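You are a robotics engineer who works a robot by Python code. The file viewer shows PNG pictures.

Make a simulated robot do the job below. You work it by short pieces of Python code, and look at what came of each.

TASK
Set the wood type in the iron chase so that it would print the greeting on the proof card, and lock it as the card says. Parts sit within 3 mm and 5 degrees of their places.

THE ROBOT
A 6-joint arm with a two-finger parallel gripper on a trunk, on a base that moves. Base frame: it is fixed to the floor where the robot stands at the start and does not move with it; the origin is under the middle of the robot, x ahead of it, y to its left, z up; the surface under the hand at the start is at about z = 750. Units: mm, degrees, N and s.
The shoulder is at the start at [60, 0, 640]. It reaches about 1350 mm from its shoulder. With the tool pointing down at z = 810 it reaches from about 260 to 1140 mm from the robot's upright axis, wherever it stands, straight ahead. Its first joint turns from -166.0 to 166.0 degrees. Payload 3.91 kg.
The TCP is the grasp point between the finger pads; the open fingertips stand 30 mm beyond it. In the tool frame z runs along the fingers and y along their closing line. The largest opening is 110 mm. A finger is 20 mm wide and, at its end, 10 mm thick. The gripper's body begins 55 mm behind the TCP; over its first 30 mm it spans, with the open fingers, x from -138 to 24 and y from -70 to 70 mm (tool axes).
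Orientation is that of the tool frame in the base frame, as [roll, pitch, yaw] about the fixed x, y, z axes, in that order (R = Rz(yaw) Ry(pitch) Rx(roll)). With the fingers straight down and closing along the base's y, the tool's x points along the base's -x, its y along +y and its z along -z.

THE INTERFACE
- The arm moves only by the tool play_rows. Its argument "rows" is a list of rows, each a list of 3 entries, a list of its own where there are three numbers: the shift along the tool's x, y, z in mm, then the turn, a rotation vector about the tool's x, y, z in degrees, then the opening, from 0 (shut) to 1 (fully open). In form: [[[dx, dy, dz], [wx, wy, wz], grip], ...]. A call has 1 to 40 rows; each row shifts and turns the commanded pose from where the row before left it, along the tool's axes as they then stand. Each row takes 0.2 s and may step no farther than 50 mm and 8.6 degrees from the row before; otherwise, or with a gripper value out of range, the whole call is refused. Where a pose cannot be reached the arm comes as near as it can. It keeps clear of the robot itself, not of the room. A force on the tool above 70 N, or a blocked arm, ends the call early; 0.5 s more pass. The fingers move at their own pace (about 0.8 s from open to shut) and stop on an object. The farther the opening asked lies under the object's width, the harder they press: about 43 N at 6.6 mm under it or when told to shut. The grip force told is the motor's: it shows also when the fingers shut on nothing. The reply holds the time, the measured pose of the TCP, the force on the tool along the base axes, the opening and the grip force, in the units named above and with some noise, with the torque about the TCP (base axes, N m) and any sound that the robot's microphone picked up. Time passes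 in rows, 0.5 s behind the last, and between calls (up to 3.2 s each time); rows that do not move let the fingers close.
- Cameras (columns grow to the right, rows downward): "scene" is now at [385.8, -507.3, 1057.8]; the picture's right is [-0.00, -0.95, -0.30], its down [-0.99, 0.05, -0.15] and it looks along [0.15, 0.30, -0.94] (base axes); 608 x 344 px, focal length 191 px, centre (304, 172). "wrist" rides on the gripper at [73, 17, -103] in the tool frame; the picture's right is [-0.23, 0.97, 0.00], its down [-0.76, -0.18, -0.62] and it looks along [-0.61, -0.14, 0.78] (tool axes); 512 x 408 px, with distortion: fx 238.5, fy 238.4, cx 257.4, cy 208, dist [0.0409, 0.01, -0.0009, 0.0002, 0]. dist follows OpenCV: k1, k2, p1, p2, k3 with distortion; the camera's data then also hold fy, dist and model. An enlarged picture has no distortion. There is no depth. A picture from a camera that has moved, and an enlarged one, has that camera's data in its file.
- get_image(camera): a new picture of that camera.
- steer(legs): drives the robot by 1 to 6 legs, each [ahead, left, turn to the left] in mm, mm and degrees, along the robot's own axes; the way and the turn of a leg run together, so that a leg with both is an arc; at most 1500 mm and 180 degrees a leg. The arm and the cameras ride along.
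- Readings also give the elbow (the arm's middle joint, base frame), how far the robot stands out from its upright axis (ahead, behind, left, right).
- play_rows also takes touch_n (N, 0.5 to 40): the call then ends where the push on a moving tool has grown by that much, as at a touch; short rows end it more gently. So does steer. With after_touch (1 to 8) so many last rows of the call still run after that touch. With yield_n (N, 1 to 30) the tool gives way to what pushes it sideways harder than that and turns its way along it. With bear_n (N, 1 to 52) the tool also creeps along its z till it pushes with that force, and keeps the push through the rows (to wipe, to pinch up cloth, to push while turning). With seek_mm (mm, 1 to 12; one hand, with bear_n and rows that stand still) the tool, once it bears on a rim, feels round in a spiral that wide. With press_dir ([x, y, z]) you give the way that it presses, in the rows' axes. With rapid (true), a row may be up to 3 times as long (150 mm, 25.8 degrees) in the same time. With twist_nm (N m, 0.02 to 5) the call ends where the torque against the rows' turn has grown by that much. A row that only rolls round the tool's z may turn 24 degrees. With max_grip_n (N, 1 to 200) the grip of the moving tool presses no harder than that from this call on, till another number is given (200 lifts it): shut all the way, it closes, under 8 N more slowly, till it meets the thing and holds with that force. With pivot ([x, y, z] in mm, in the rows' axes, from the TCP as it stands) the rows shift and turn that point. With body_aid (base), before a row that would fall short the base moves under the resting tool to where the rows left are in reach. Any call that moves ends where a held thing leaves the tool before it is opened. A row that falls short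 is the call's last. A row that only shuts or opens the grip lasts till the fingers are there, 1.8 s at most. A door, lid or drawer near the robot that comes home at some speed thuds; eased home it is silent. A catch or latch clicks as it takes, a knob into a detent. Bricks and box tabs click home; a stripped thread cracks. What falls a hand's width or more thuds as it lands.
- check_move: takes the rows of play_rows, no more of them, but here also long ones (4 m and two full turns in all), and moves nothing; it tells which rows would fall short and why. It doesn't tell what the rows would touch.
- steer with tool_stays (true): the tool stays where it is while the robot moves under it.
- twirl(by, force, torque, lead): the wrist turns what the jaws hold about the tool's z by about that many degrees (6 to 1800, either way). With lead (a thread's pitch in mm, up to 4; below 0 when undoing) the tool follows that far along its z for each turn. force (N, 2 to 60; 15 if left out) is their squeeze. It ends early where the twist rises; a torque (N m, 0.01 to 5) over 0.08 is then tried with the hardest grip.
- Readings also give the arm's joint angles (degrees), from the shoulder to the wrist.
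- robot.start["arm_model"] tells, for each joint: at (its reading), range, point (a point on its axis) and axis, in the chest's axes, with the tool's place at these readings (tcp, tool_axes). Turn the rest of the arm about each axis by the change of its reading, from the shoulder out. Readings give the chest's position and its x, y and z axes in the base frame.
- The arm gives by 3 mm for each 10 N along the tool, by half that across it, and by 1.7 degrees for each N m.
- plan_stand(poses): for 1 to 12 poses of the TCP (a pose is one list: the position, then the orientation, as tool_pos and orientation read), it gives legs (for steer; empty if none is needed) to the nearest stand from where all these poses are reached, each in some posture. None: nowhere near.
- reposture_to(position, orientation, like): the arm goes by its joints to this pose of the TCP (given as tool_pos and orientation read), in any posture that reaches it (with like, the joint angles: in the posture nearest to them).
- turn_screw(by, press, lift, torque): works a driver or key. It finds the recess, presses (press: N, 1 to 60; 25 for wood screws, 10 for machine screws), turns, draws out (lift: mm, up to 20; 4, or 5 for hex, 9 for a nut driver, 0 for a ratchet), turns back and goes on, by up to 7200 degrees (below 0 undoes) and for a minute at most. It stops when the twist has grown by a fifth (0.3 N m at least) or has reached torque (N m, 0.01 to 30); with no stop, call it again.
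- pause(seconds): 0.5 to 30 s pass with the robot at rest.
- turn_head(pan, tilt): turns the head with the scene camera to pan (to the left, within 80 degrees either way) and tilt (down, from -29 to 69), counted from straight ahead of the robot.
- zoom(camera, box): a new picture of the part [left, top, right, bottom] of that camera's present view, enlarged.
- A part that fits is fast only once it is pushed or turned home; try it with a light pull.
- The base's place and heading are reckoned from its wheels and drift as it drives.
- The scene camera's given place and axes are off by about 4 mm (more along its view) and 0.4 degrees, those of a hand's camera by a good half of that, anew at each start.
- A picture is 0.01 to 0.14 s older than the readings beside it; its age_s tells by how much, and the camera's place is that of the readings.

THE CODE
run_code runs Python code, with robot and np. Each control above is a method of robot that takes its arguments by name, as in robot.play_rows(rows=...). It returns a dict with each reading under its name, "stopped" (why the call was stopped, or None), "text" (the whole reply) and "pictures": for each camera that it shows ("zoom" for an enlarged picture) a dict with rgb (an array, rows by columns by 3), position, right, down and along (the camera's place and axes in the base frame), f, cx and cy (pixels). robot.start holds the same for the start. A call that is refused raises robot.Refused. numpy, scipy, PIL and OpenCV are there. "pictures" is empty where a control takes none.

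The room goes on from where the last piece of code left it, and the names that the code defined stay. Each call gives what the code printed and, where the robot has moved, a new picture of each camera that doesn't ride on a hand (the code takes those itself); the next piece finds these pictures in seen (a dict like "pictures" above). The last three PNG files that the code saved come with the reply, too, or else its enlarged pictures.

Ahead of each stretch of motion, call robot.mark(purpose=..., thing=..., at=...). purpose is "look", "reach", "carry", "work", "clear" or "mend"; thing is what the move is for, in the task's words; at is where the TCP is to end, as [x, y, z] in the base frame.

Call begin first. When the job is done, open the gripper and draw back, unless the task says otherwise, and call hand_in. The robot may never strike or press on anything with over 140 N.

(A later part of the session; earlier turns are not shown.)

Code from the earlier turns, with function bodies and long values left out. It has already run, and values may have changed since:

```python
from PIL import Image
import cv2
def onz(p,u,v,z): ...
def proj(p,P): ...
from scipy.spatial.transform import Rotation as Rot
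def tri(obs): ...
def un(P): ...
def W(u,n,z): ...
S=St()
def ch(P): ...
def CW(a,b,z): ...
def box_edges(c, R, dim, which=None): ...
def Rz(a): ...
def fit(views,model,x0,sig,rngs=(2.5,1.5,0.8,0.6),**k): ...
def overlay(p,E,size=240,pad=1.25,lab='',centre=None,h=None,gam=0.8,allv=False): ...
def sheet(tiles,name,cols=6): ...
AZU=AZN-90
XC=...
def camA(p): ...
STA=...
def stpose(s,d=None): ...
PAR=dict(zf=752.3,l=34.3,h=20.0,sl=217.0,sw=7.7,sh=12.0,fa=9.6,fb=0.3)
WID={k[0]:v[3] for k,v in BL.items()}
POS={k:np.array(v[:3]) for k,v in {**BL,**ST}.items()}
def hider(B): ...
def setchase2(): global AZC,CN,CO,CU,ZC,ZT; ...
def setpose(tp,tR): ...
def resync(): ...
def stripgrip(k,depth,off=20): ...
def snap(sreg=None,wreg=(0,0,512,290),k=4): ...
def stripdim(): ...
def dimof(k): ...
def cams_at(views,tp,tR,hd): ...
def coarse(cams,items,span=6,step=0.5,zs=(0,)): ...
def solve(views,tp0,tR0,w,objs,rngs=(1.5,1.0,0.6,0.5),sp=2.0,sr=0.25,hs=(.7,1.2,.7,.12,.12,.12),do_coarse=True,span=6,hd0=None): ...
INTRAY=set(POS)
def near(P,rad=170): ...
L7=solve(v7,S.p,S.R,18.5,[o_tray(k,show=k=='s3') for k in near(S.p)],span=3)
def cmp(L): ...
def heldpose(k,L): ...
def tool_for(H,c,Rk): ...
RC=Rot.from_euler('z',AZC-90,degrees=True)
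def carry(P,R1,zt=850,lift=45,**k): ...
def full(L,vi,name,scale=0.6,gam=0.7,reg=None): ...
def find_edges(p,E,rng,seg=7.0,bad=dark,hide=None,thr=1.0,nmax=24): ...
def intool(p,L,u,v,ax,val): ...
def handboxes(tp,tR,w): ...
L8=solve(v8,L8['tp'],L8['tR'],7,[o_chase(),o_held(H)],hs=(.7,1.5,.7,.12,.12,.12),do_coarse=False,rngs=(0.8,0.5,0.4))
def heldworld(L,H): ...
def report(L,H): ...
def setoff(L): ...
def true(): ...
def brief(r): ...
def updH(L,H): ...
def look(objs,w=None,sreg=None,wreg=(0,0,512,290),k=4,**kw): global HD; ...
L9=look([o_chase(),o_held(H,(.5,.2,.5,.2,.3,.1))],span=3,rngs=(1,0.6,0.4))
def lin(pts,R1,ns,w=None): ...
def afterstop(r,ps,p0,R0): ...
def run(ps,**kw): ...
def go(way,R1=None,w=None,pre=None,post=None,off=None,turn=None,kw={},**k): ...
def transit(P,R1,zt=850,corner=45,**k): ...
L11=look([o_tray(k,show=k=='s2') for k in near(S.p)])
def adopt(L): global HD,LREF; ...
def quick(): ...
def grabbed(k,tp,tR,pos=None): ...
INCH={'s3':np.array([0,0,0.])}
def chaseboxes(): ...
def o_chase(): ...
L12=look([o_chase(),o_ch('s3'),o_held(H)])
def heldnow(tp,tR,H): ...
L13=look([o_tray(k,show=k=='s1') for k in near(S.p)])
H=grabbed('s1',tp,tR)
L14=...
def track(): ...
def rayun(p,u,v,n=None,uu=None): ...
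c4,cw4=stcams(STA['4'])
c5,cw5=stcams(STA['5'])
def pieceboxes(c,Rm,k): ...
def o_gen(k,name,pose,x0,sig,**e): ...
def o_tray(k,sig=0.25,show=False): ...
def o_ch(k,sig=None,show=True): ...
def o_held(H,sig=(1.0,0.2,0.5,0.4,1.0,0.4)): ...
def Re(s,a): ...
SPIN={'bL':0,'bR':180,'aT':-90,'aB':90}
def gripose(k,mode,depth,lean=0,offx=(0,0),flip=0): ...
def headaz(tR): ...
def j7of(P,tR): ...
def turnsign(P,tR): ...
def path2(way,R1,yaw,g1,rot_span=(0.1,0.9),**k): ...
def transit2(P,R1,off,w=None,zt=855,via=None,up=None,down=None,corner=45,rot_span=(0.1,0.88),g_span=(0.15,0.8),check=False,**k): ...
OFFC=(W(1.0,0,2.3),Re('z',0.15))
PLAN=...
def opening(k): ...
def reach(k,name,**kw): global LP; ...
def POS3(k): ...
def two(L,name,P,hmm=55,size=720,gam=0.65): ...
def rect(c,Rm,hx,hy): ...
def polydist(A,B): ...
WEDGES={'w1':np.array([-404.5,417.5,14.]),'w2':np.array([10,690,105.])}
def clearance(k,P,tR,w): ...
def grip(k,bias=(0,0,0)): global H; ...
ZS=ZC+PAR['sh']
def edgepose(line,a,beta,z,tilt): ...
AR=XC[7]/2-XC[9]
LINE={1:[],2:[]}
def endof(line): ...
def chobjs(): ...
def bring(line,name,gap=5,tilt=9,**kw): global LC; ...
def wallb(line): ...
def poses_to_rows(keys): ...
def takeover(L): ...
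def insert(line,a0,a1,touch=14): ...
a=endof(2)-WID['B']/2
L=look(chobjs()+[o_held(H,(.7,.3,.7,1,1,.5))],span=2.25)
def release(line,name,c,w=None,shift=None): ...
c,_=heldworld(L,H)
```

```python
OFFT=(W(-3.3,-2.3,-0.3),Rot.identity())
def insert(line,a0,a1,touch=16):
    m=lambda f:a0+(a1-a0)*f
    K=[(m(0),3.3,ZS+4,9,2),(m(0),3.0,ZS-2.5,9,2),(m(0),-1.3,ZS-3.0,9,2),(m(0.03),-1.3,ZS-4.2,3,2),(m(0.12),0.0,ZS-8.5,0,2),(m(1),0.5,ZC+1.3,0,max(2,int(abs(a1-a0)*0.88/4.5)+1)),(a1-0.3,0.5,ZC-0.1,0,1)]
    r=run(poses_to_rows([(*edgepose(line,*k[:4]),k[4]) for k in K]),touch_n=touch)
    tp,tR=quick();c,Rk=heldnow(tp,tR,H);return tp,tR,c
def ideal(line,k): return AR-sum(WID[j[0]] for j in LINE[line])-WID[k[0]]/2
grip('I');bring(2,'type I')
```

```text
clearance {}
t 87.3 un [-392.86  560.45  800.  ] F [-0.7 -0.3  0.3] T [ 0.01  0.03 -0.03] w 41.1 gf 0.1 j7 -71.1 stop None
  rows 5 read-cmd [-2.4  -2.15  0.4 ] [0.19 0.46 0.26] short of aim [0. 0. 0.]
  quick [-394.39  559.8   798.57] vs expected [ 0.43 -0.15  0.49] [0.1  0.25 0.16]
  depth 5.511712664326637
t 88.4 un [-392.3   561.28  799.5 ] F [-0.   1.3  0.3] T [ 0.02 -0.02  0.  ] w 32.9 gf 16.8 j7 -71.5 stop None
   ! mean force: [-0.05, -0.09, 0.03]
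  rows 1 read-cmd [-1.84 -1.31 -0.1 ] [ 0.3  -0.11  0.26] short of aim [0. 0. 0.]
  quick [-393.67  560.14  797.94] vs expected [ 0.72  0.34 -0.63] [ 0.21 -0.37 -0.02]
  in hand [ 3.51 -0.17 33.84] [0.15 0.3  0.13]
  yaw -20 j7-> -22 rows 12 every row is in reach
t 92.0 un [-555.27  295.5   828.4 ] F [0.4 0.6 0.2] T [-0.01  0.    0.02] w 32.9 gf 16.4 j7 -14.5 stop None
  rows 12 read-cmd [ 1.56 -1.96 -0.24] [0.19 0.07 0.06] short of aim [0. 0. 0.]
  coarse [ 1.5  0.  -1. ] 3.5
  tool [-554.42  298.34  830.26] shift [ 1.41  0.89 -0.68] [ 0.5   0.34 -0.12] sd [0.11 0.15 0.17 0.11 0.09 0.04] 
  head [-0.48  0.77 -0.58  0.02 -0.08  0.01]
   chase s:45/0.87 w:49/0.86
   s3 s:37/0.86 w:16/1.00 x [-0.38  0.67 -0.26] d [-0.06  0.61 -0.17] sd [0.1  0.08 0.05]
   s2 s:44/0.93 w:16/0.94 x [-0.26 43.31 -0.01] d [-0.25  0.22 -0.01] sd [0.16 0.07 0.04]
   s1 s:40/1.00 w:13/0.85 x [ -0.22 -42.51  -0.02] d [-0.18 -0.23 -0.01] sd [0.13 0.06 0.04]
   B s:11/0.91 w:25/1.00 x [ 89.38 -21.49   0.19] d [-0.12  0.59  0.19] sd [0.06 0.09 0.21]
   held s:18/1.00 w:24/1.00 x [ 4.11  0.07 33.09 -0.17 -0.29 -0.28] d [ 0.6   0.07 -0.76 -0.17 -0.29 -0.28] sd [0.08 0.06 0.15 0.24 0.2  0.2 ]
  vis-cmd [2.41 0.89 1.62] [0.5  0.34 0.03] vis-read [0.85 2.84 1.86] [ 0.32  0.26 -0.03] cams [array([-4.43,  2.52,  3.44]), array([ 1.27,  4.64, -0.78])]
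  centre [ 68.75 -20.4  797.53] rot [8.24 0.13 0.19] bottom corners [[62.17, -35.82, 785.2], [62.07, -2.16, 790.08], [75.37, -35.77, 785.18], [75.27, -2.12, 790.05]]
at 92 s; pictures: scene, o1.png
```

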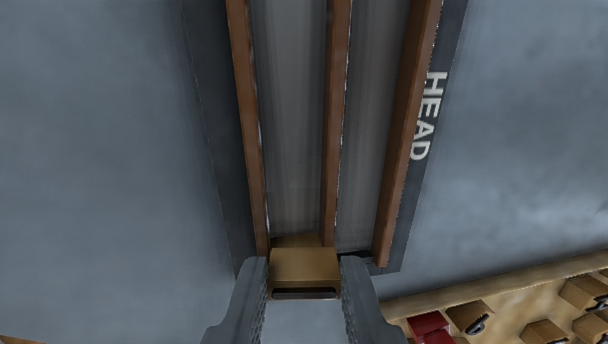

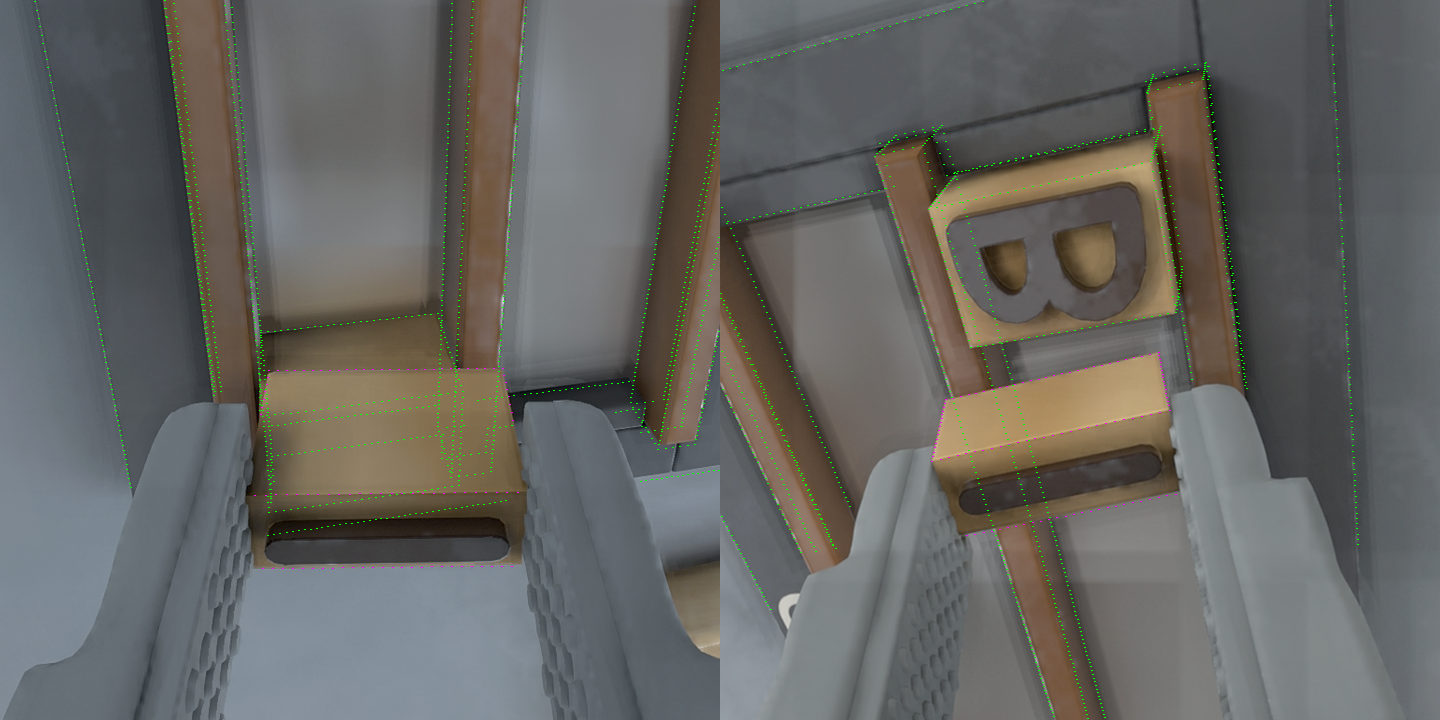

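```python
DATA=[]
def note(L,reg): DATA.append((reg,L['views'][0]['position'].copy(),camA(L['views'][0]),L['tp'].copy(),L['tR'],L['hd'].copy()))
for s,reg in(('4',0),('5',1),('6',0)):
    tp_,tR_=stpose(STA[s]);note(dict(views=STA[s]['v'],tp=tp_,tR=tR_,hd=STA[s]['hd']),reg)
for L_,reg in((L7,0),(L8,1),(L9,1),(L11,0),(L12,1),(L13,0),(L14,1),(L,1),(LP,0)): note(L_,reg)
def learn(verbose=False):
    global KROT,AOFF,COFF,HDM
    KROT=Rot.concatenate([d[2].inv()*d[4] for d in DATA]).mean()
    A=[];b=[]
    for reg,gp,gR,tp,tR,hd in DATA:
        M=np.zeros((3,9));M[:,:3]=(gR*KROT).as_matrix();M[:,3+3*reg:6+3*reg]=np.eye(3);A.append(M);b.append(tp-gp)
    A=np.vstack(A+[np.eye(9)[5:6]*0.3]);b=np.r_[np.concatenate(b),0];x=np.linalg.lstsq(A,b,rcond=None)[0];AOFF=x[:3];COFF=x[3:].reshape(2,3)
    F=np.array([[1,np.cos(np.radians(headaz(d[4]))),np.sin(np.radians(headaz(d[4])))] for d in DATA]);Y=np.array([d[5] for d in DATA])
    HDM=np.linalg.solve(F.T@F+np.diag([0.01,.1,.1]),F.T@Y);HDM[1:,3:]=0;HDM[0,3:]=Y[:,3:].mean(0)
    if verbose: print(AOFF,COFF,HDM,'\nres',(A@x-b)[:-1].reshape(-1,3).std(0),'rot',np.array([(d[4]*(d[2]*KROT).inv()).as_rotvec(degrees=True) for d in DATA]).std(0),'hd',(F@HDM-Y).std(0))
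learn(True)
def guess(p,reg):
    tR=camA(p)*KROT;az=np.radians(headaz(tR));return p['position']+tR.apply(AOFF)+COFF[reg],tR,np.array([1,np.cos(az),np.sin(az)])@HDM
def refit(v,objs,w=None,**kw):
    reg=1 if un(v[0]['position'])[0]<-470 and un(v[0]['position'])[1]<480 else 0
    if any(o['name']=='chase' for o in objs): reg=1
    elif any(o['name'] in INTRAY or o['name'] in WEDGES for o in objs): reg=0
    tp,tR,hd=guess(v[0],reg);kw.setdefault('do_coarse',False);kw.setdefault('rngs',(1.5,1.0,0.6,0.45));kw.setdefault('hs',(.5,.6,.3,.06,.06,.06));kw.setdefault('sp',0.7);kw.setdefault('sr',0.08)
    L=solve(v,tp,tR,S.last['grip_width'] if w is None else w,objs,hd0=hd,**kw);L['reg']=reg;L['r']=S.last
    print('  vis-cmd',un(L['tp']-S.p),(L['tR']*S.R.inv()).as_rotvec(degrees=True),'cams',cmp(L)[0]);return L
def look(objs,w=None,sreg=None,wreg=(0,0,512,290),k=4,span=None,**kw): return refit(snap(sreg,wreg,k),objs,w,**kw)
LC=refit(LC['views'],chobjs()+[o_held(H)]);report(LC,H)
```

```text
[74.12 -0.05 37.09] [[ 0.28  1.88 -0.  ]
 [-1.37 -1.68  2.55]] [[-0.77  0.16  0.01 -0.05  0.01  0.04]
 [ 0.67  0.42 -0.02  0.    0.    0.  ]
 [-0.55  0.95 -0.02  0.    0.    0.  ]] 
res [0.41 0.29 0.24] rot [0.18 0.1  0.07] hd [0.28 0.12 0.23 0.08 0.06 0.05]
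  tool [-554.39  297.69  830.24] shift [-0.95  0.22  0.01] [0.04 0.04 0.06] sd [0.07 0.1  0.13 0.06 0.05 0.03] 
  head [-0.41  0.94 -0.21 -0.07  0.01  0.05]
   chase s:29/1.00 w:41/0.90
   s3 s:33/0.85 w:18/0.94 x [-0.37  0.34 -0.23] d [-0.05  0.29 -0.14] sd [0.09 0.07 0.04]
   s2 s:39/0.97 w:18/0.89 x [-0.37 43.13  0.  ] d [-0.36  0.03 -0.01] sd [0.11 0.06 0.04]
   s1 s:39/1.00 w:13/0.85 x [ -0.21 -42.76  -0.07] d [-0.17 -0.48 -0.06] sd [0.13 0.06 0.04]
   B s:12/0.92 w:25/1.00 x [ 89.46 -21.83   0.27] d [-0.05  0.24  0.27] sd [0.07 0.08 0.22]
   held s:17/1.00 w:24/1.00 x [ 4.1   0.08 33.13 -0.17 -0.2  -0.28] d [ 0.59  0.08 -0.71 -0.17 -0.2  -0.28] sd [0.07 0.06 0.13 0.24 0.2  0.2 ]
  vis-cmd [2.43 0.23 1.6 ] [0.27 0.16 0.03] cams [-4.33  1.56  3.12]
  centre [ 68.78 -20.89 797.48] rot [8.52 0.12 0.17] bottom corners [[62.2, -36.24, 785.08], [62.11, -2.61, 790.11], [75.4, -36.2, 785.05], [75.31, -2.57, 790.09]]
at 92 s; pictures: none, as the robot has not moved
```

```python
def put(line,gap=5,extra=1.0):
    takeover(LC);k=H['k'];a1=ideal(line,k);a0=min(endof(line)-WID[k[0]]/2,a1)-gap;print('  entry',round(a0,1),'ideal',round(a1,1))
    return insert(line,a0,a1+extra)
_rf=refit
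def refit(v,objs,w=None,**kw): kw.setdefault('sr',0.12);return _rf(v,objs,w,**kw)
tp,tR,c=put(2)
```

```text
entry 66.7 ideal 73.0
t 95.2 un [-553.15  301.17  800.6 ] F [-0.5 -0.7  3.2] T [-0.09  0.05  0.01] w 32.9 gf 16.9 j7 -22.1 stop None
  rows 13 read-cmd [-1.57  0.06  1.2 ] [0.19 0.02 0.31] short of aim [0. 0. 0.]
  quick [-552.33  302.74  801.33] vs expected [-3.18  1.4   0.34] [-0.15 -0.13  0.29]
  held centre [ 70.34 -20.43 768.21] rot [0.19 0.06 0.29] bottom above floor [0.18 0.3  0.17 0.28]
at 95 s; pictures: scene
```

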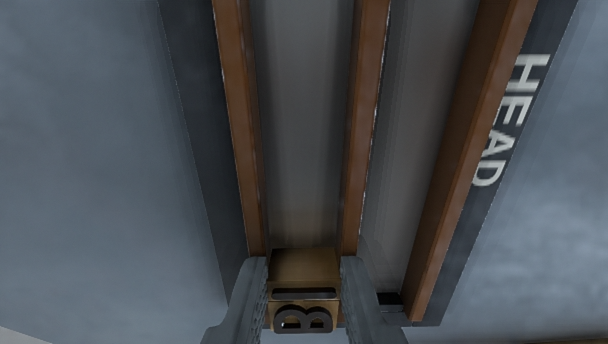

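```python
release(2,'type I',c);reach('R','type R')
```

```text
t 95.8 un [-553.44  302.11  799.8 ] F [-0.  -0.4  4. ] T [-0.11  0.03  0.02] w 41.5 gf 0.2 j7 -22.3 stop None
   ! mean force: [0.14, 0.82, 3.37]
  rows 1 read-cmd [-1.86  1.01  0.4 ] [0.15 0.11 0.31] short of aim [0. 0. 0.]
  yaw -75 j7-> 12 rows 19 every row is in reach
t 100.0 un [-178.25  371.84  815.3 ] F [ 0.1  0.4 -0.7] T [ 0.    0.01 -0.03] w 41.2 gf 0.1 j7 11.4 stop None
  rows 19 read-cmd [-0.93 -0.81 -2.08] [-0.02 -0.14 -0.08] short of aim [0. 0. 0.]
  tool [-179.71  370.71  814.44] shift [-0.22 -0.15  0.05] [-0.06 -0.03  0.  ] sd [0.46 0.46 0.23 0.11 0.11 0.12] 
  head [-0.18 -0.37  0.12 -0.03  0.01  0.04]
   R s:25/1.00 w:29/1.00 x [-180.46  370.46  -81.44] d [ 0.16  0.11 -0.07] sd [0.46 0.46 0.25]
  vis-cmd [-2.39 -1.94 -2.94] [-0.15 -0.19 -0.15] cams [-0.77  3.58  0.41]
at 100 s; pictures: scene, o1.png
```

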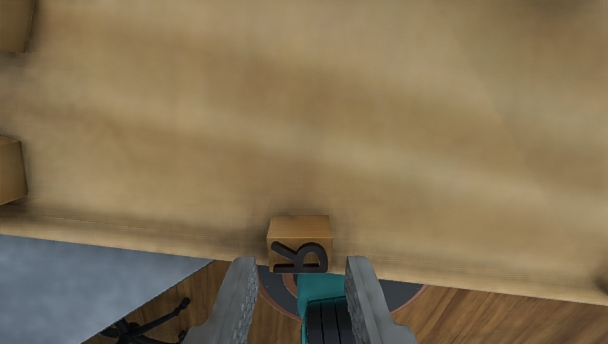

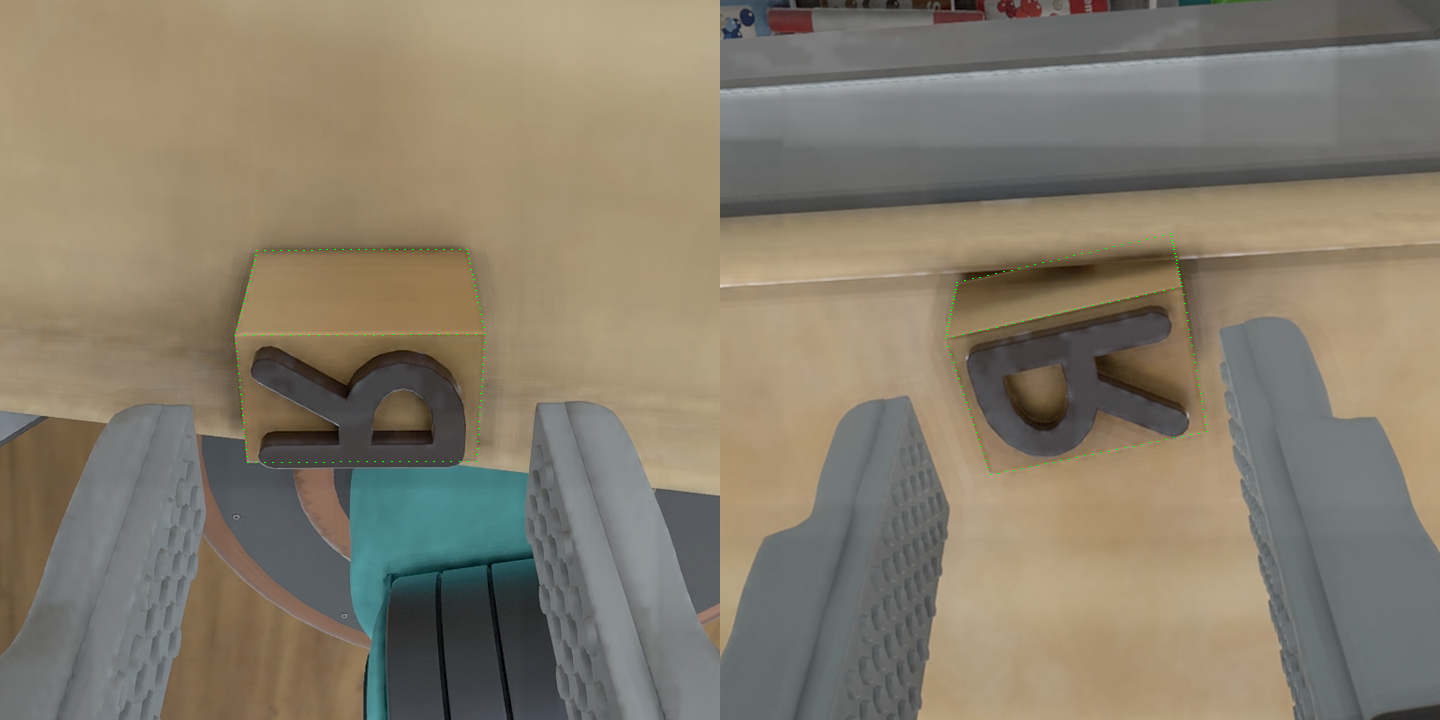

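```python
for k in PLAN: PLAN[k]['depth']=5.2
grip('R');bring(2,'type R')
```

```text
clearance {}
t 101.4 un [-179.87  371.79  799.7 ] F [-0.6 -0.6  0.8] T [-0.01 -0.02  0.02] w 41.2 gf 0.1 j7 11.6 stop None
  rows 5 read-cmd [-1.79 -0.61 -2.12] [ 0.23 -0.04 -0.36] short of aim [0. 0. 0.]
  quick [-181.41  370.2   799.16] vs expected [-0.95 -0.26  0.28] [ 0.26  0.17 -0.07]
  depth 4.923737871879166
t 102.3 un [-179.87  371.79  799.9 ] F [-0.2 -0.6 -0.3] T [0. 0. 0.] w 33.2 gf 16.4 j7 11.4 stop None
   ! mean force: [0.08, -0.11, 0.29]
  rows 1 read-cmd [-1.79 -0.61 -1.92] [0.11 0.13 0.04] short of aim [0. 0. 0.]
  quick [-181.52  370.24  799.4 ] vs expected [-0.11  0.05  0.24] [0.03 0.14 0.27]
  in hand [-0.31 -1.03 35.32] [-0.08 -0.42  0.2 ]
  yaw 75 j7-> -21 rows 19 every row is in reach
t 106.7 un [-573.69  297.72  828.7 ] F [-0.3 -1.1 -0.6] T [0.03 0.01 0.03] w 32.8 gf 21.6 j7 -13.8 stop None
  rows 19 read-cmd [-0.98 -1.19 -1.4 ] [-0.06 -0.13  0.16] short of aim [0. 0. 0.]
  tool [-572.53  298.46  829.39] shift [-0.44  0.14 -0.12] [ 0.01 -0.06  0.08] sd [0.08 0.1  0.14 0.07 0.06 0.04] 
  head [-0.15  0.88 -0.38 -0.1  -0.03  0.05]
   chase s:44/0.98 w:45/0.84
   s3 s:34/0.88 w:19/1.00 x [-0.19  0.59 -0.13] d [0.18 0.25 0.11] sd [0.1  0.06 0.04]
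   s2 s:45/0.96 w:19/1.00 x [-0.42 43.11 -0.02] d [-0.05 -0.02 -0.02] sd [0.1  0.06 0.04]
   s1 s:36/1.00 w:20/1.00 x [ -0.11 -42.22  -0.05] d [0.1  0.55 0.02] sd [0.1  0.05 0.04]
   B w:21/0.86
   I w:13/1.00 x [ 70.76 -20.55   0.27] d [ 0.42 -0.13  0.27] sd [0.09 0.1  0.4 ]
   held s:21/1.00 w:22/1.00 x [-0.57  0.12 34.52 -0.18 -0.4   0.01] d [-0.26  0.12 -0.8  -0.18 -0.4   0.01] sd [0.08 0.05 0.15 0.24 0.22 0.19]
  vis-cmd [ 0.18 -0.45 -0.71] [ 0.04 -0.14  0.27] cams [-3.5   1.37  3.28]
  centre [ 45.86 -21.66 795.29] rot [8.84 0.56 0.13] bottom corners [[34.03, -36.96, 782.9], [33.98, -3.36, 788.13], [57.53, -36.89, 782.68], [57.48, -3.29, 787.9]]
at 107 s; pictures: scene, o1.png
```

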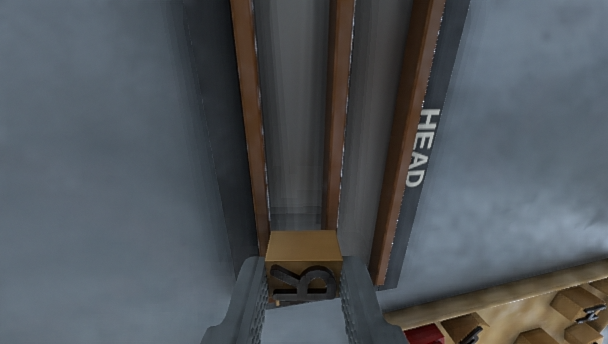

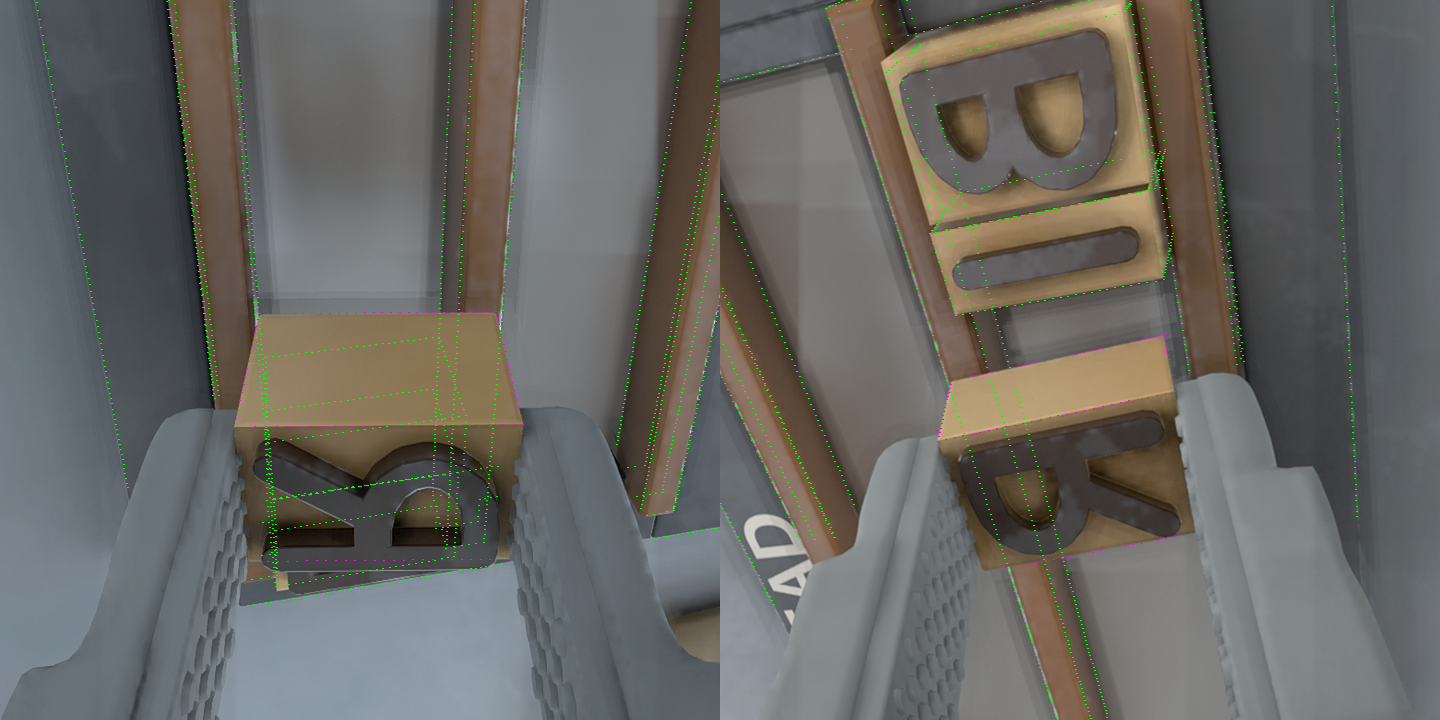

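```python
tp,tR,c=put(2,extra=1.8)
def okset(c,tol=1.3): return c[2]-10-ZC<tol and not S.last['stopped']
if okset(c): release(2,'type R',c);reach('T','type T')
```

```text
entry 47.4 ideal 54.6
t 109.8 un [-565.02  302.51  801.6 ] F [-1.3  0.1  0.1] T [0.05 0.05 0.06] w 32.8 gf 20.8 j7 -21.5 stop None
  rows 13 read-cmd [-2.76 -0.67 -1.5 ] [-0.05  0.03 -0.03] short of aim [0. 0. 0.]
  quick [-563.35  303.53  802.83] vs expected [-1.26  0.81  0.44] [-0.06  0.11 -0.16]
  held centre [ 54.87 -20.94 768.31] rot [ 0.01 -0.12 -0.16] bottom above floor [0.31 0.31 0.36 0.36]
t 110.3 un [-564.56  302.72  801.4 ] F [1.  0.8 0.4] T [-0.01  0.03 -0.02] w 40.9 gf 0.1 j7 -21.5 stop None
   ! mean force: [0.59, 0.35, -0.13]
  rows 1 read-cmd [-2.31 -0.46 -1.7 ] [-0.05  0.03 -0.03] short of aim [0. 0. 0.]
  yaw -56 j7-> -28 rows 20 every row is in reach
t 114.9 un [-42.69 679.76 814.1 ] F [ 1.1 -0.8 -0.4] T [0.01 0.03 0.01] w 40.9 gf 0.0 j7 -28.8 stop None
  rows 20 read-cmd [ 0.04  0.06 -3.28] [0.31 0.28 0.29] short of aim [0. 0. 0.]
  tool [-45.66 676.75 813.89] shift [ 0.04 -0.46 -0.01] [-0.05 -0.01 -0.07] sd [0.19 0.16 0.14 0.06 0.05 0.08] 
  head [ 0.22 -0.1   0.21 -0.02  0.01  0.08]
   P1 s:14/0.93 w:13/1.00
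   E s:21/0.95 w:33/0.88
   T s:30/0.77 w:35/1.00 x [-46.74 678.9  117.46] d [-0.02  0.17 -0.29] sd [0.17 0.17 0.24]
   A2 s:19/1.00 w:24/0.96
   S1 s:38/0.97 w:19/1.00
  vis-cmd [-2.94 -2.95 -3.49] [0.11 0.24 0.25] cams [-2.3   2.73  0.18]
at 115 s; pictures: scene, o1.png
```

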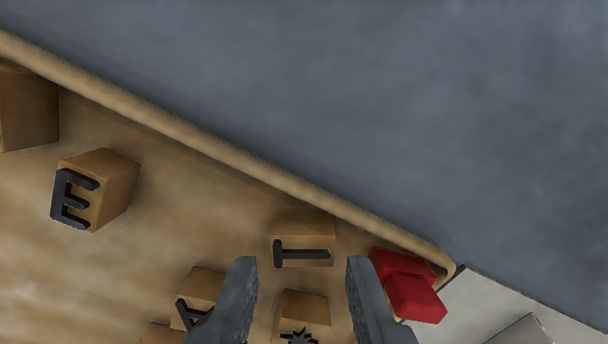

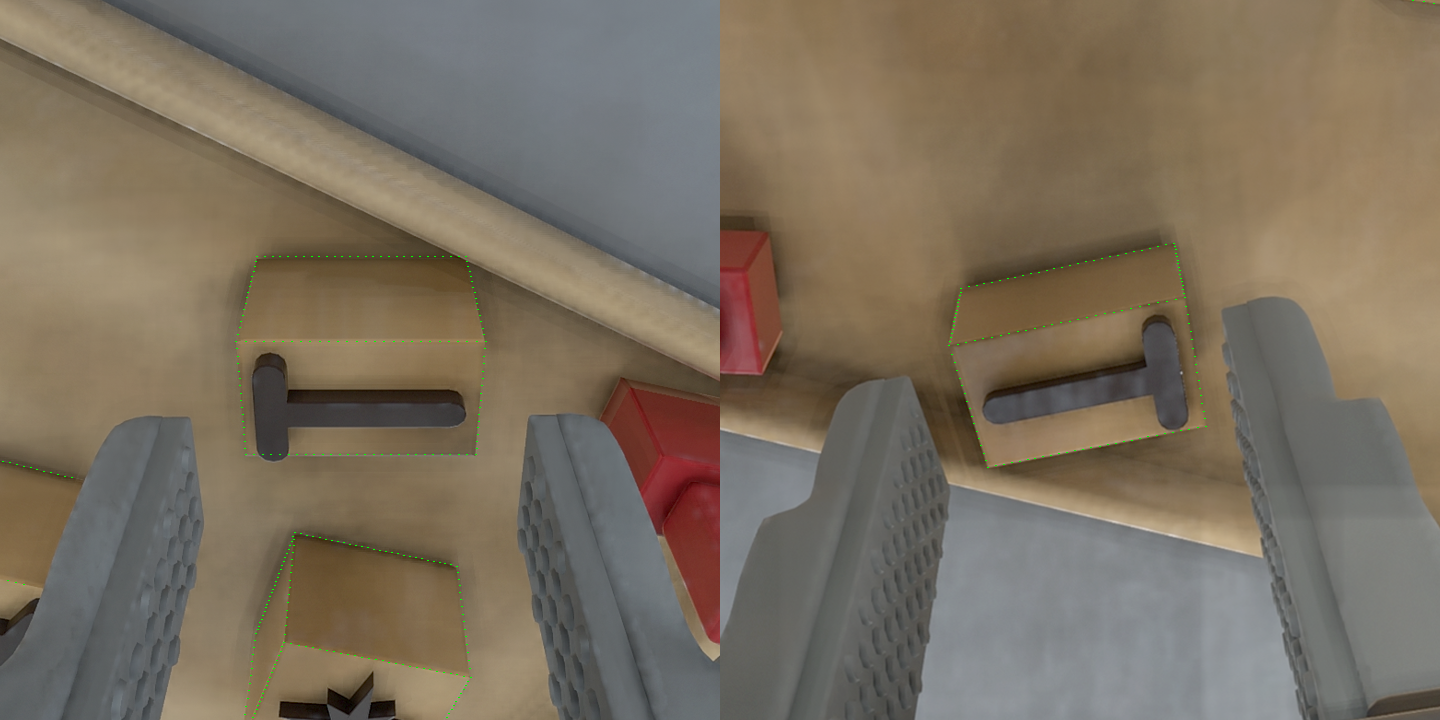

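```python
LT=LP
def cropv(p,P,hmm,size=700,gam=0.6):
    u,v=proj(p,P)[0];h=hmm*p['f']/((P-p['position'])@p['along']);k=size/2/h
    M=np.array([[k,0,(h-u)*k],[0,k,(h-v)*k]],float);t=cv2.warpAffine(p['rgb'],M,(size,size),flags=cv2.INTER_CUBIC)
    return np.ascontiguousarray(((t/255.)**gam*255).astype(np.uint8)),(lambda x,y:np.array([x/k+u-h,y/k+v-h]))
Pw=W(8,690,775)
a1,f1=cropv(LT['cams'][0],Pw,55);a2,f2=cropv(LT['cams'][1],Pw,50)
Image.fromarray(np.hstack([a1,a2])).save('o1.png')
```

```text
at 115 s; pictures: o1.png
```

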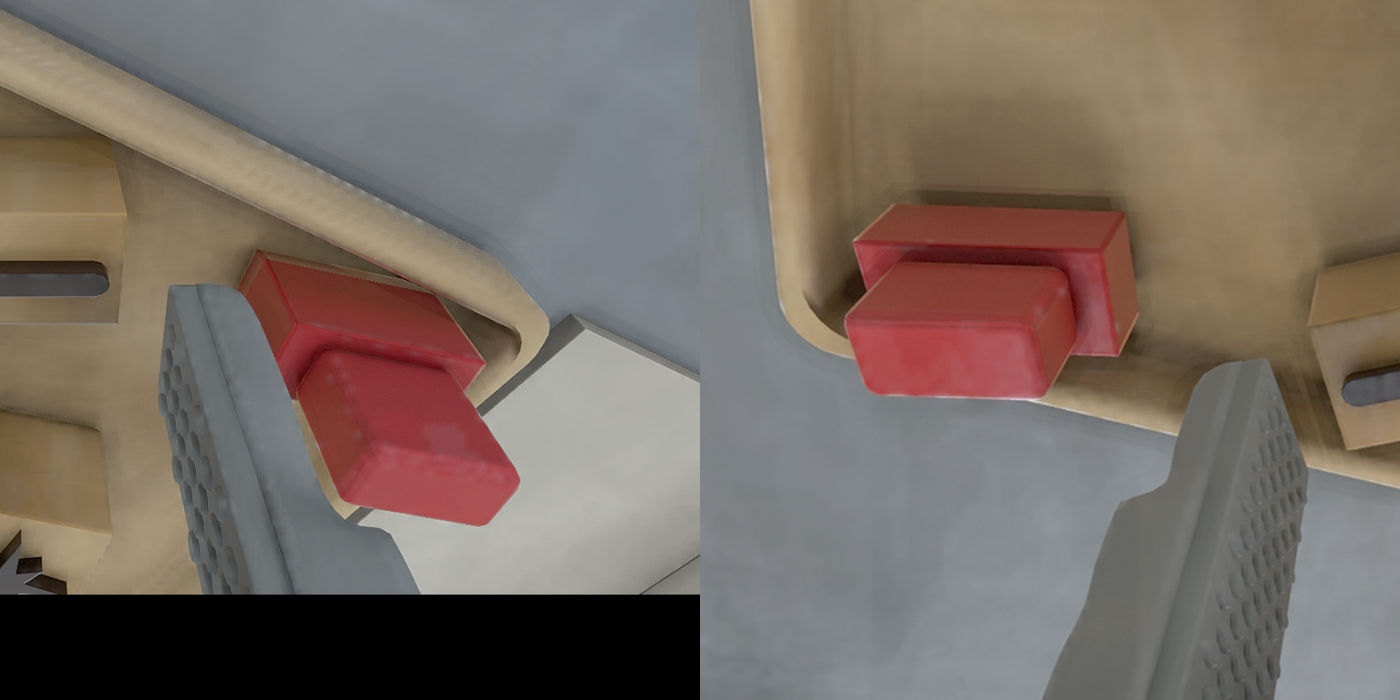

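```python
cs_,cw_=LT['cams']
for nm,a,b in[('body -u+n',(298,323),(1117,356)),('tab -u+n',(378,443),(1043,400)),('tab +u+n',(521,480),(868,395)),('tab +u-n',(488,527),(845,320)),('tab -u-n',(343,501),(1030,323)),('low',(264,259),(1139,313))]:
    X,e=tri([(cs_,*f1(*a)),(cw_,*f2(b[0]-700,b[1]))]);print(nm,un(X),e)
for nm,b,z in[('b+u-n',(852,241),772),('b-u-n',(1103,249),772),('b-u+n',(1117,356),772),('l+u-n',(895,205),756),('l-u-n',(1126,211),756)]: print(nm,un(onz(cw_,*f2(b[0]-700,b[1]),z)))
```

```text
body -u+n [ -0.98 689.57 773.22] [array([-0.4, -0.1]), array([-0.3,  0.1])]
tab -u+n [  4.96 688.84 789.77] [array([-0.7, -0.3]), array([-0.4,  0.3])]
tab +u+n [ 26.52 692.99 790.9 ] [array([2.3, 1. ]), array([ 1.3, -0.9])]
tab +u-n [ 29.06 682.95 790.93] [array([-1.9, -0.9]), array([-1.2,  0.8])]
tab -u-n [  6.99 677.66 790.61] [array([-2.8, -1.1]), array([-2. ,  1.1])]
low [ -1.31 689.17 759.62] [array([0.5, 0.1]), array([ 0.4, -0.2])]
b+u-n [ 35.66 681.98 772.  ]
b-u-n [  2.42 674.26 772.  ]
b-u+n [ -0.8  690.26 772.  ]
l+u-n [ 36.11 683.04 756.  ]
l-u-n [  2.79 675.06 756.  ]
at 115 s; pictures: none, as the robot has not moved
```

```python
WD=np.array([16.3,33.5,19.5,11.5,23.0,37.0,3.5])  # t,l,hb,tab t,tab l,H,chamfer height
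def wedge_edges(o,Rm,D=None):
    """o: centre of the underside"""
    t,l,hb,tt,tl,Ht,hc=WD if D is None else D
    return box_edges(o+Rm@[0,0,(hb+hc)/2],Rm,[t,l,hb-hc])+[e for e in box_edges(o+Rm@[0,0,(hb+Ht)/2],Rm,[tt,tl,Ht-hb]) if e[4]!='b']
def wedge_boxes(o,Rm):
    t,l,hb,tt,tl,Ht,hc=WD
    return [(o+Rm@[0,0,hb/2],Rm,np.array([t,l,hb])/2-0.3),(o+Rm@[0,0,(hb+Ht)/2],Rm,np.array([tt,tl,Ht-hb])/2-0.5)]
def wm(x): return wedge_edges(W(x[0],x[1],PAR['zf']),Rz(AZU+x[2]),x[3:])
x=np.r_[17.2,685.6,103,WD]
for rng in((2,1.2),(0.8,0.6)):
    hide=hider(handboxes(LT['tp'],LT['tR'],41)+wedge_boxes(W(x[0],x[1],PAR['zf']),Rz(AZU+x[2])))
    x,i=fit(LT['cams'],wm,x,[2,2,3,1,1,1,1,1,1,2],rngs=rng,bad=None,hide=hide,seg=4);WD=x[3:].copy();print(x,i['n'],i['inl'])
WEDGES['w2']=x[:3].copy()
x1,i=fit([c4,c5,cw5],wm,np.r_[-404.5,417.5,14,WD],[3,3,5,.3,.3,.3,.3,.3,.3,1],rngs=(3,2,1,0.6),bad=None,seg=4,hide=hider(handboxes(*stpose(STA['5']),110)));print(x1,i['n'],i['inl']);WEDGES['w1']=x1[:3].copy()
sheet([overlay(p,wm(x),size=480,gam=0.6) for p in LT['cams']]+[overlay(c4,wm(x1),size=480,gam=0.6)],'o2.png',3)
P,R1=gripose('T',**PLAN['T']);print(clearance('T',P,R1,41))
```

```text
[ 16.95 685.4  102.04  15.8   33.61  19.17  10.93  22.64  36.7    3.67] 95 0.7473684210526316
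[ 17.   685.41 101.91  15.84  33.73  18.94  10.91  22.63  36.67   3.66] 90 0.9
[-404.28  416.18   11.41   15.3    33.07   22.75   11.72   23.52   38.35    5.86] 82 0.8536585365853658
{}
at 115 s; pictures: o2.png
```

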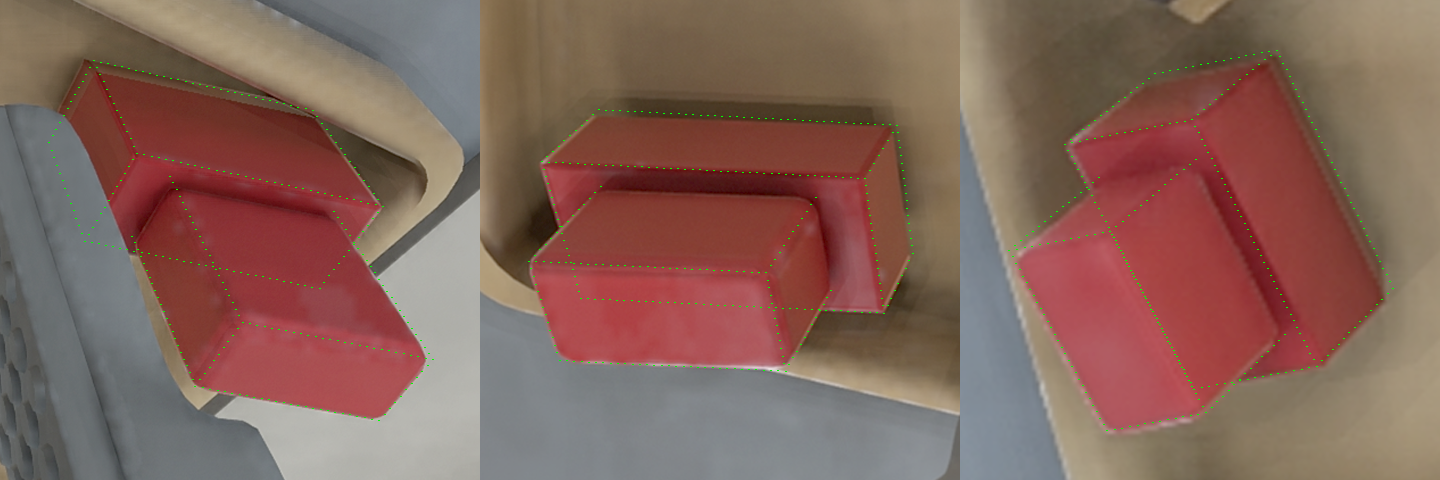

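```python
LP=LT;grip('T');bring(2,'type T')
```

```text
clearance {}
t 117.1 un [-44.57 679.64 799.5 ] F [-0.7 -1.1 -0.3] T [ 0.   -0.01  0.02] w 40.9 gf 0.0 j7 -28.4 stop None
  rows 5 read-cmd [-1.46 -0.88 -2.87] [0.06 0.16 0.33] short of aim [0. 0. 0.]
  quick [-46.02 678.22 798.63] vs expected [ 0.03  0.65 -0.25] [-0.12 -0.11  0.05]
  depth 5.44807571678457
t 118.3 un [-45.25 680.91 798.6 ] F [-0.2 -0.7  1.4] T [-0.04  0.01  0.02] w 33.3 gf 20.8 j7 -28.1 stop None
   ! mean force: [-0.09, 0.24, -0.05]
  rows 1 read-cmd [-2.14  0.39 -3.77] [0.11 0.24 0.03] short of aim [0. 0. 0.]
  quick [-45.78 678.9  798.14] vs expected [ 0.23  0.68 -0.49] [ 0.08  0.04 -0.32]
  in hand [-0.39  0.85 34.07] [ 0.01  0.08 -0.26]
  yaw -123 j7-> 159 rows 30 every row is in reach
t 125.5 un [-591.32  300.78  828.1 ] F [ 0.   0.4 -0.1] T [-0.01 -0.    0.  ] w 32.9 gf 20.6 j7 166.7 stop None
  rows 30 read-cmd [ 1.32 -0.45 -0.76] [ 0.06  0.13 -0.14] short of aim [0. 0. 0.]
  tool [-590.7   301.84  829.3 ] shift [-0.1   0.21 -0.2 ] [0.02 0.02 0.02] sd [0.18 0.13 0.11 0.07 0.05 0.03] 
  head [-1.23 -0.59 -0.21 -0.1   0.   -0.02]
   chase s:63/0.95 w:23/1.00
   s3 s:28/1.00 w:19/1.00 x [-0.02  0.76 -0.07] d [0.17 0.17 0.06] sd [0.07 0.06 0.04]
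   s2 s:32/1.00 w:38/0.97 x [-0.38 43.12 -0.06] d [ 0.04  0.01 -0.04] sd [0.08 0.05 0.04]
   s1 s:33/1.00 w:32/1.00 x [ -0.   -42.82  -0.04] d [ 0.11 -0.6   0.01] sd [0.08 0.06 0.03]
   B s:23/0.87 w:7/1.00
   I s:13/1.00 w:2/1.00
   R s:10/0.70 w:2/1.00 x [ 54.56 -21.12   0.33] d [-0.3  -0.18  0.33] sd [0.87 0.09 0.48]
   held s:18/0.94 w:19/1.00 x [-0.47 -0.02 33.32  0.22 -0.13 -0.3 ] d [-0.08 -0.02 -0.74  0.22 -0.13 -0.3 ] sd [0.08 0.06 0.15 0.27 0.24 0.21]
  vis-cmd [1.94 0.62 0.44] [ 0.07  0.21 -0.05] cams [ 7.89 -1.23  2.72]
  centre [ 28.68 -20.4  796.37] rot [ 8.64 -0.33  0.11] bottom corners [[18.28, -35.72, 783.87], [18.2, -2.1, 788.98], [39.28, -35.69, 783.99], [39.2, -2.07, 789.1]]
at 125 s; pictures: scene, o1.png
```

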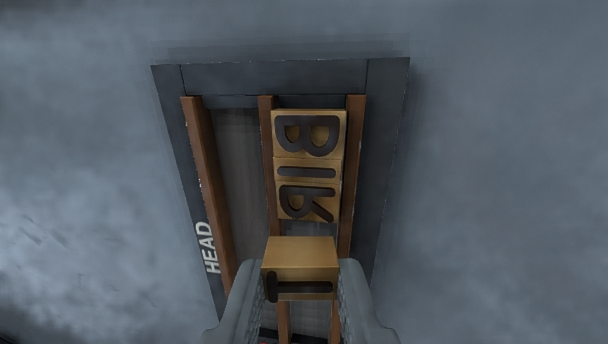

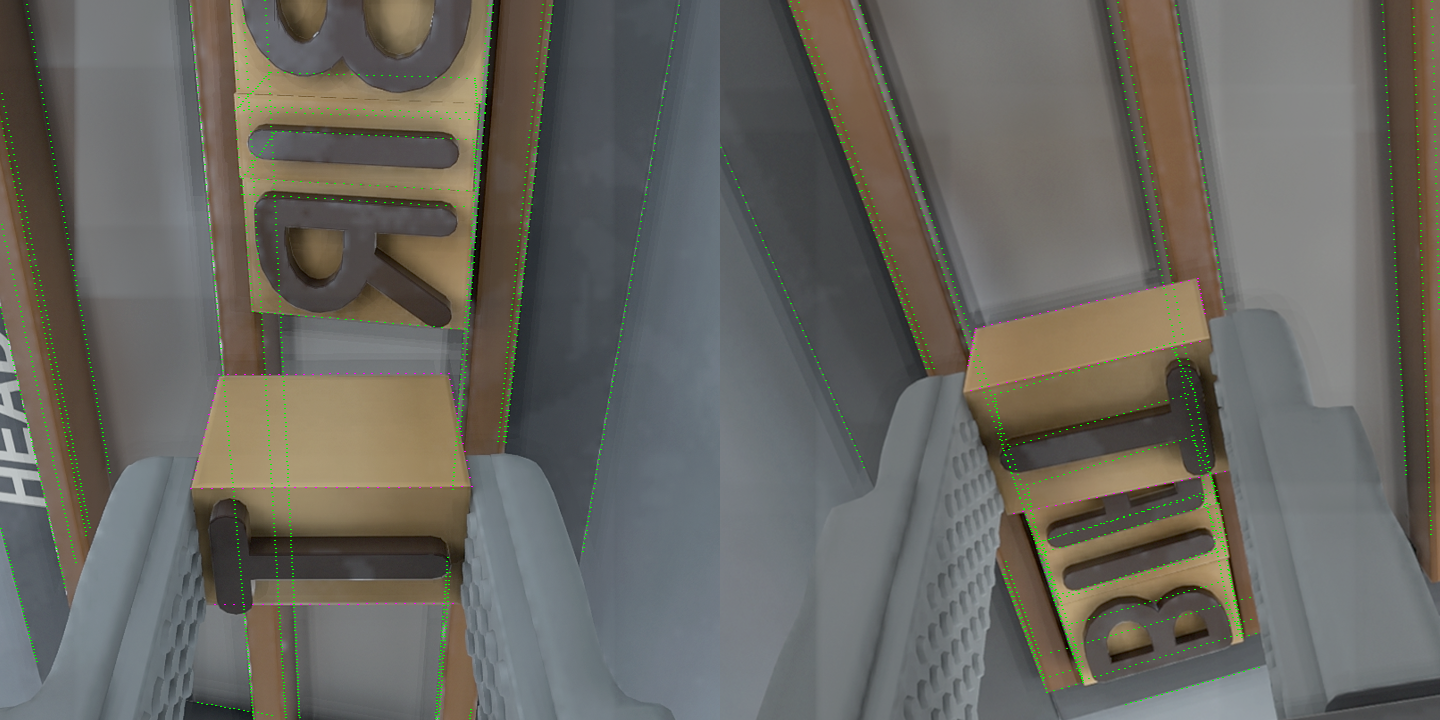

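```python
def pack(line):
    L_=LINE[line]
    for i in range(len(L_)-2,-1,-1):
        a=INCH[L_[i+1]][0]+(WID[L_[i+1][0]]+WID[L_[i][0]])/2;INCH[L_[i]][0]=max(INCH[L_[i]][0],a)
    e=AR
    for j in L_: INCH[j][0]=min(INCH[j][0],e-WID[j[0]]/2);e=INCH[j][0]-WID[j[0]]/2
_rel=release
def release(line,name,c,**k): r=_rel(line,name,c,**k);pack(line);return r
note(LC,1);note(LT,0);learn()
tp,tR,c=put(2,extra=1.8)
if okset(c): release(2,'type T',c);reach('H2','type H')
```

```text
entry 27.3 ideal 32.4
t 128.3 un [-588.39  303.29  800.3 ] F [-0.5  2.4  1.8] T [ 0.1   0.   -0.06] w 32.9 gf 21.0 j7 159.6 stop None
  rows 13 read-cmd [-1.52 -1.13 -0.46] [-0.12 -0.37 -0.14] short of aim [0. 0. 0.]
  quick [-585.92  304.57  801.42] vs expected [-0.99 -0.47  0.22] [-0.23 -0.59 -0.1 ]
  held centre [ 32.69 -21.94 768.1 ] rot [ 0.43  0.46 -0.1 ] bottom above floor [ 0.08  0.33 -0.09  0.17]
t 128.9 un [-588.15  302.48  799.3 ] F [0.1 0.  3.5] T [-0.08 -0.02  0.  ] w 40.9 gf 0.0 j7 159.5 stop None
   ! mean force: [0.0, -1.02, 2.83]
  rows 1 read-cmd [-1.27 -1.94 -1.46] [-0.1  -0.15 -0.14] short of aim [0. 0. 0.]
  yaw 69 j7-> 59 rows 18 every row is in reach
t 133.5 un [-320.83  468.11  815.9 ] F [ 0.5 -0.1 -0.2] T [ 0.04 -0.01 -0.02] w 40.9 gf 0.0 j7 58.6 stop None
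  rows 18 read-cmd [-1.6  -1.71 -1.48] [-0.1  -0.   -0.04] short of aim [0. 0. 0.]
  tool [-322.55  465.21  814.39] shift [-0.54 -0.2  -0.04] [ 0.04  0.05 -0.03] sd [0.18 0.19 0.15 0.06 0.07 0.08] 
  head [-0.91 -0.81  0.1  -0.01  0.03  0.06]
   N s:11/1.00
   P2 s:19/0.95 w:42/1.00
   H2 s:34/0.88 w:32/1.00 x [-322.62  467.47   62.32] d [-0.09 -0.05 -0.27] sd [0.17 0.18 0.19]
   S2 s:33/0.97 w:21/1.00
  vis-cmd [-3.32 -4.61 -2.99] [0.05 0.1  0.06] cams [2.56 2.58 0.19]
at 133 s; pictures: scene, o1.png
```

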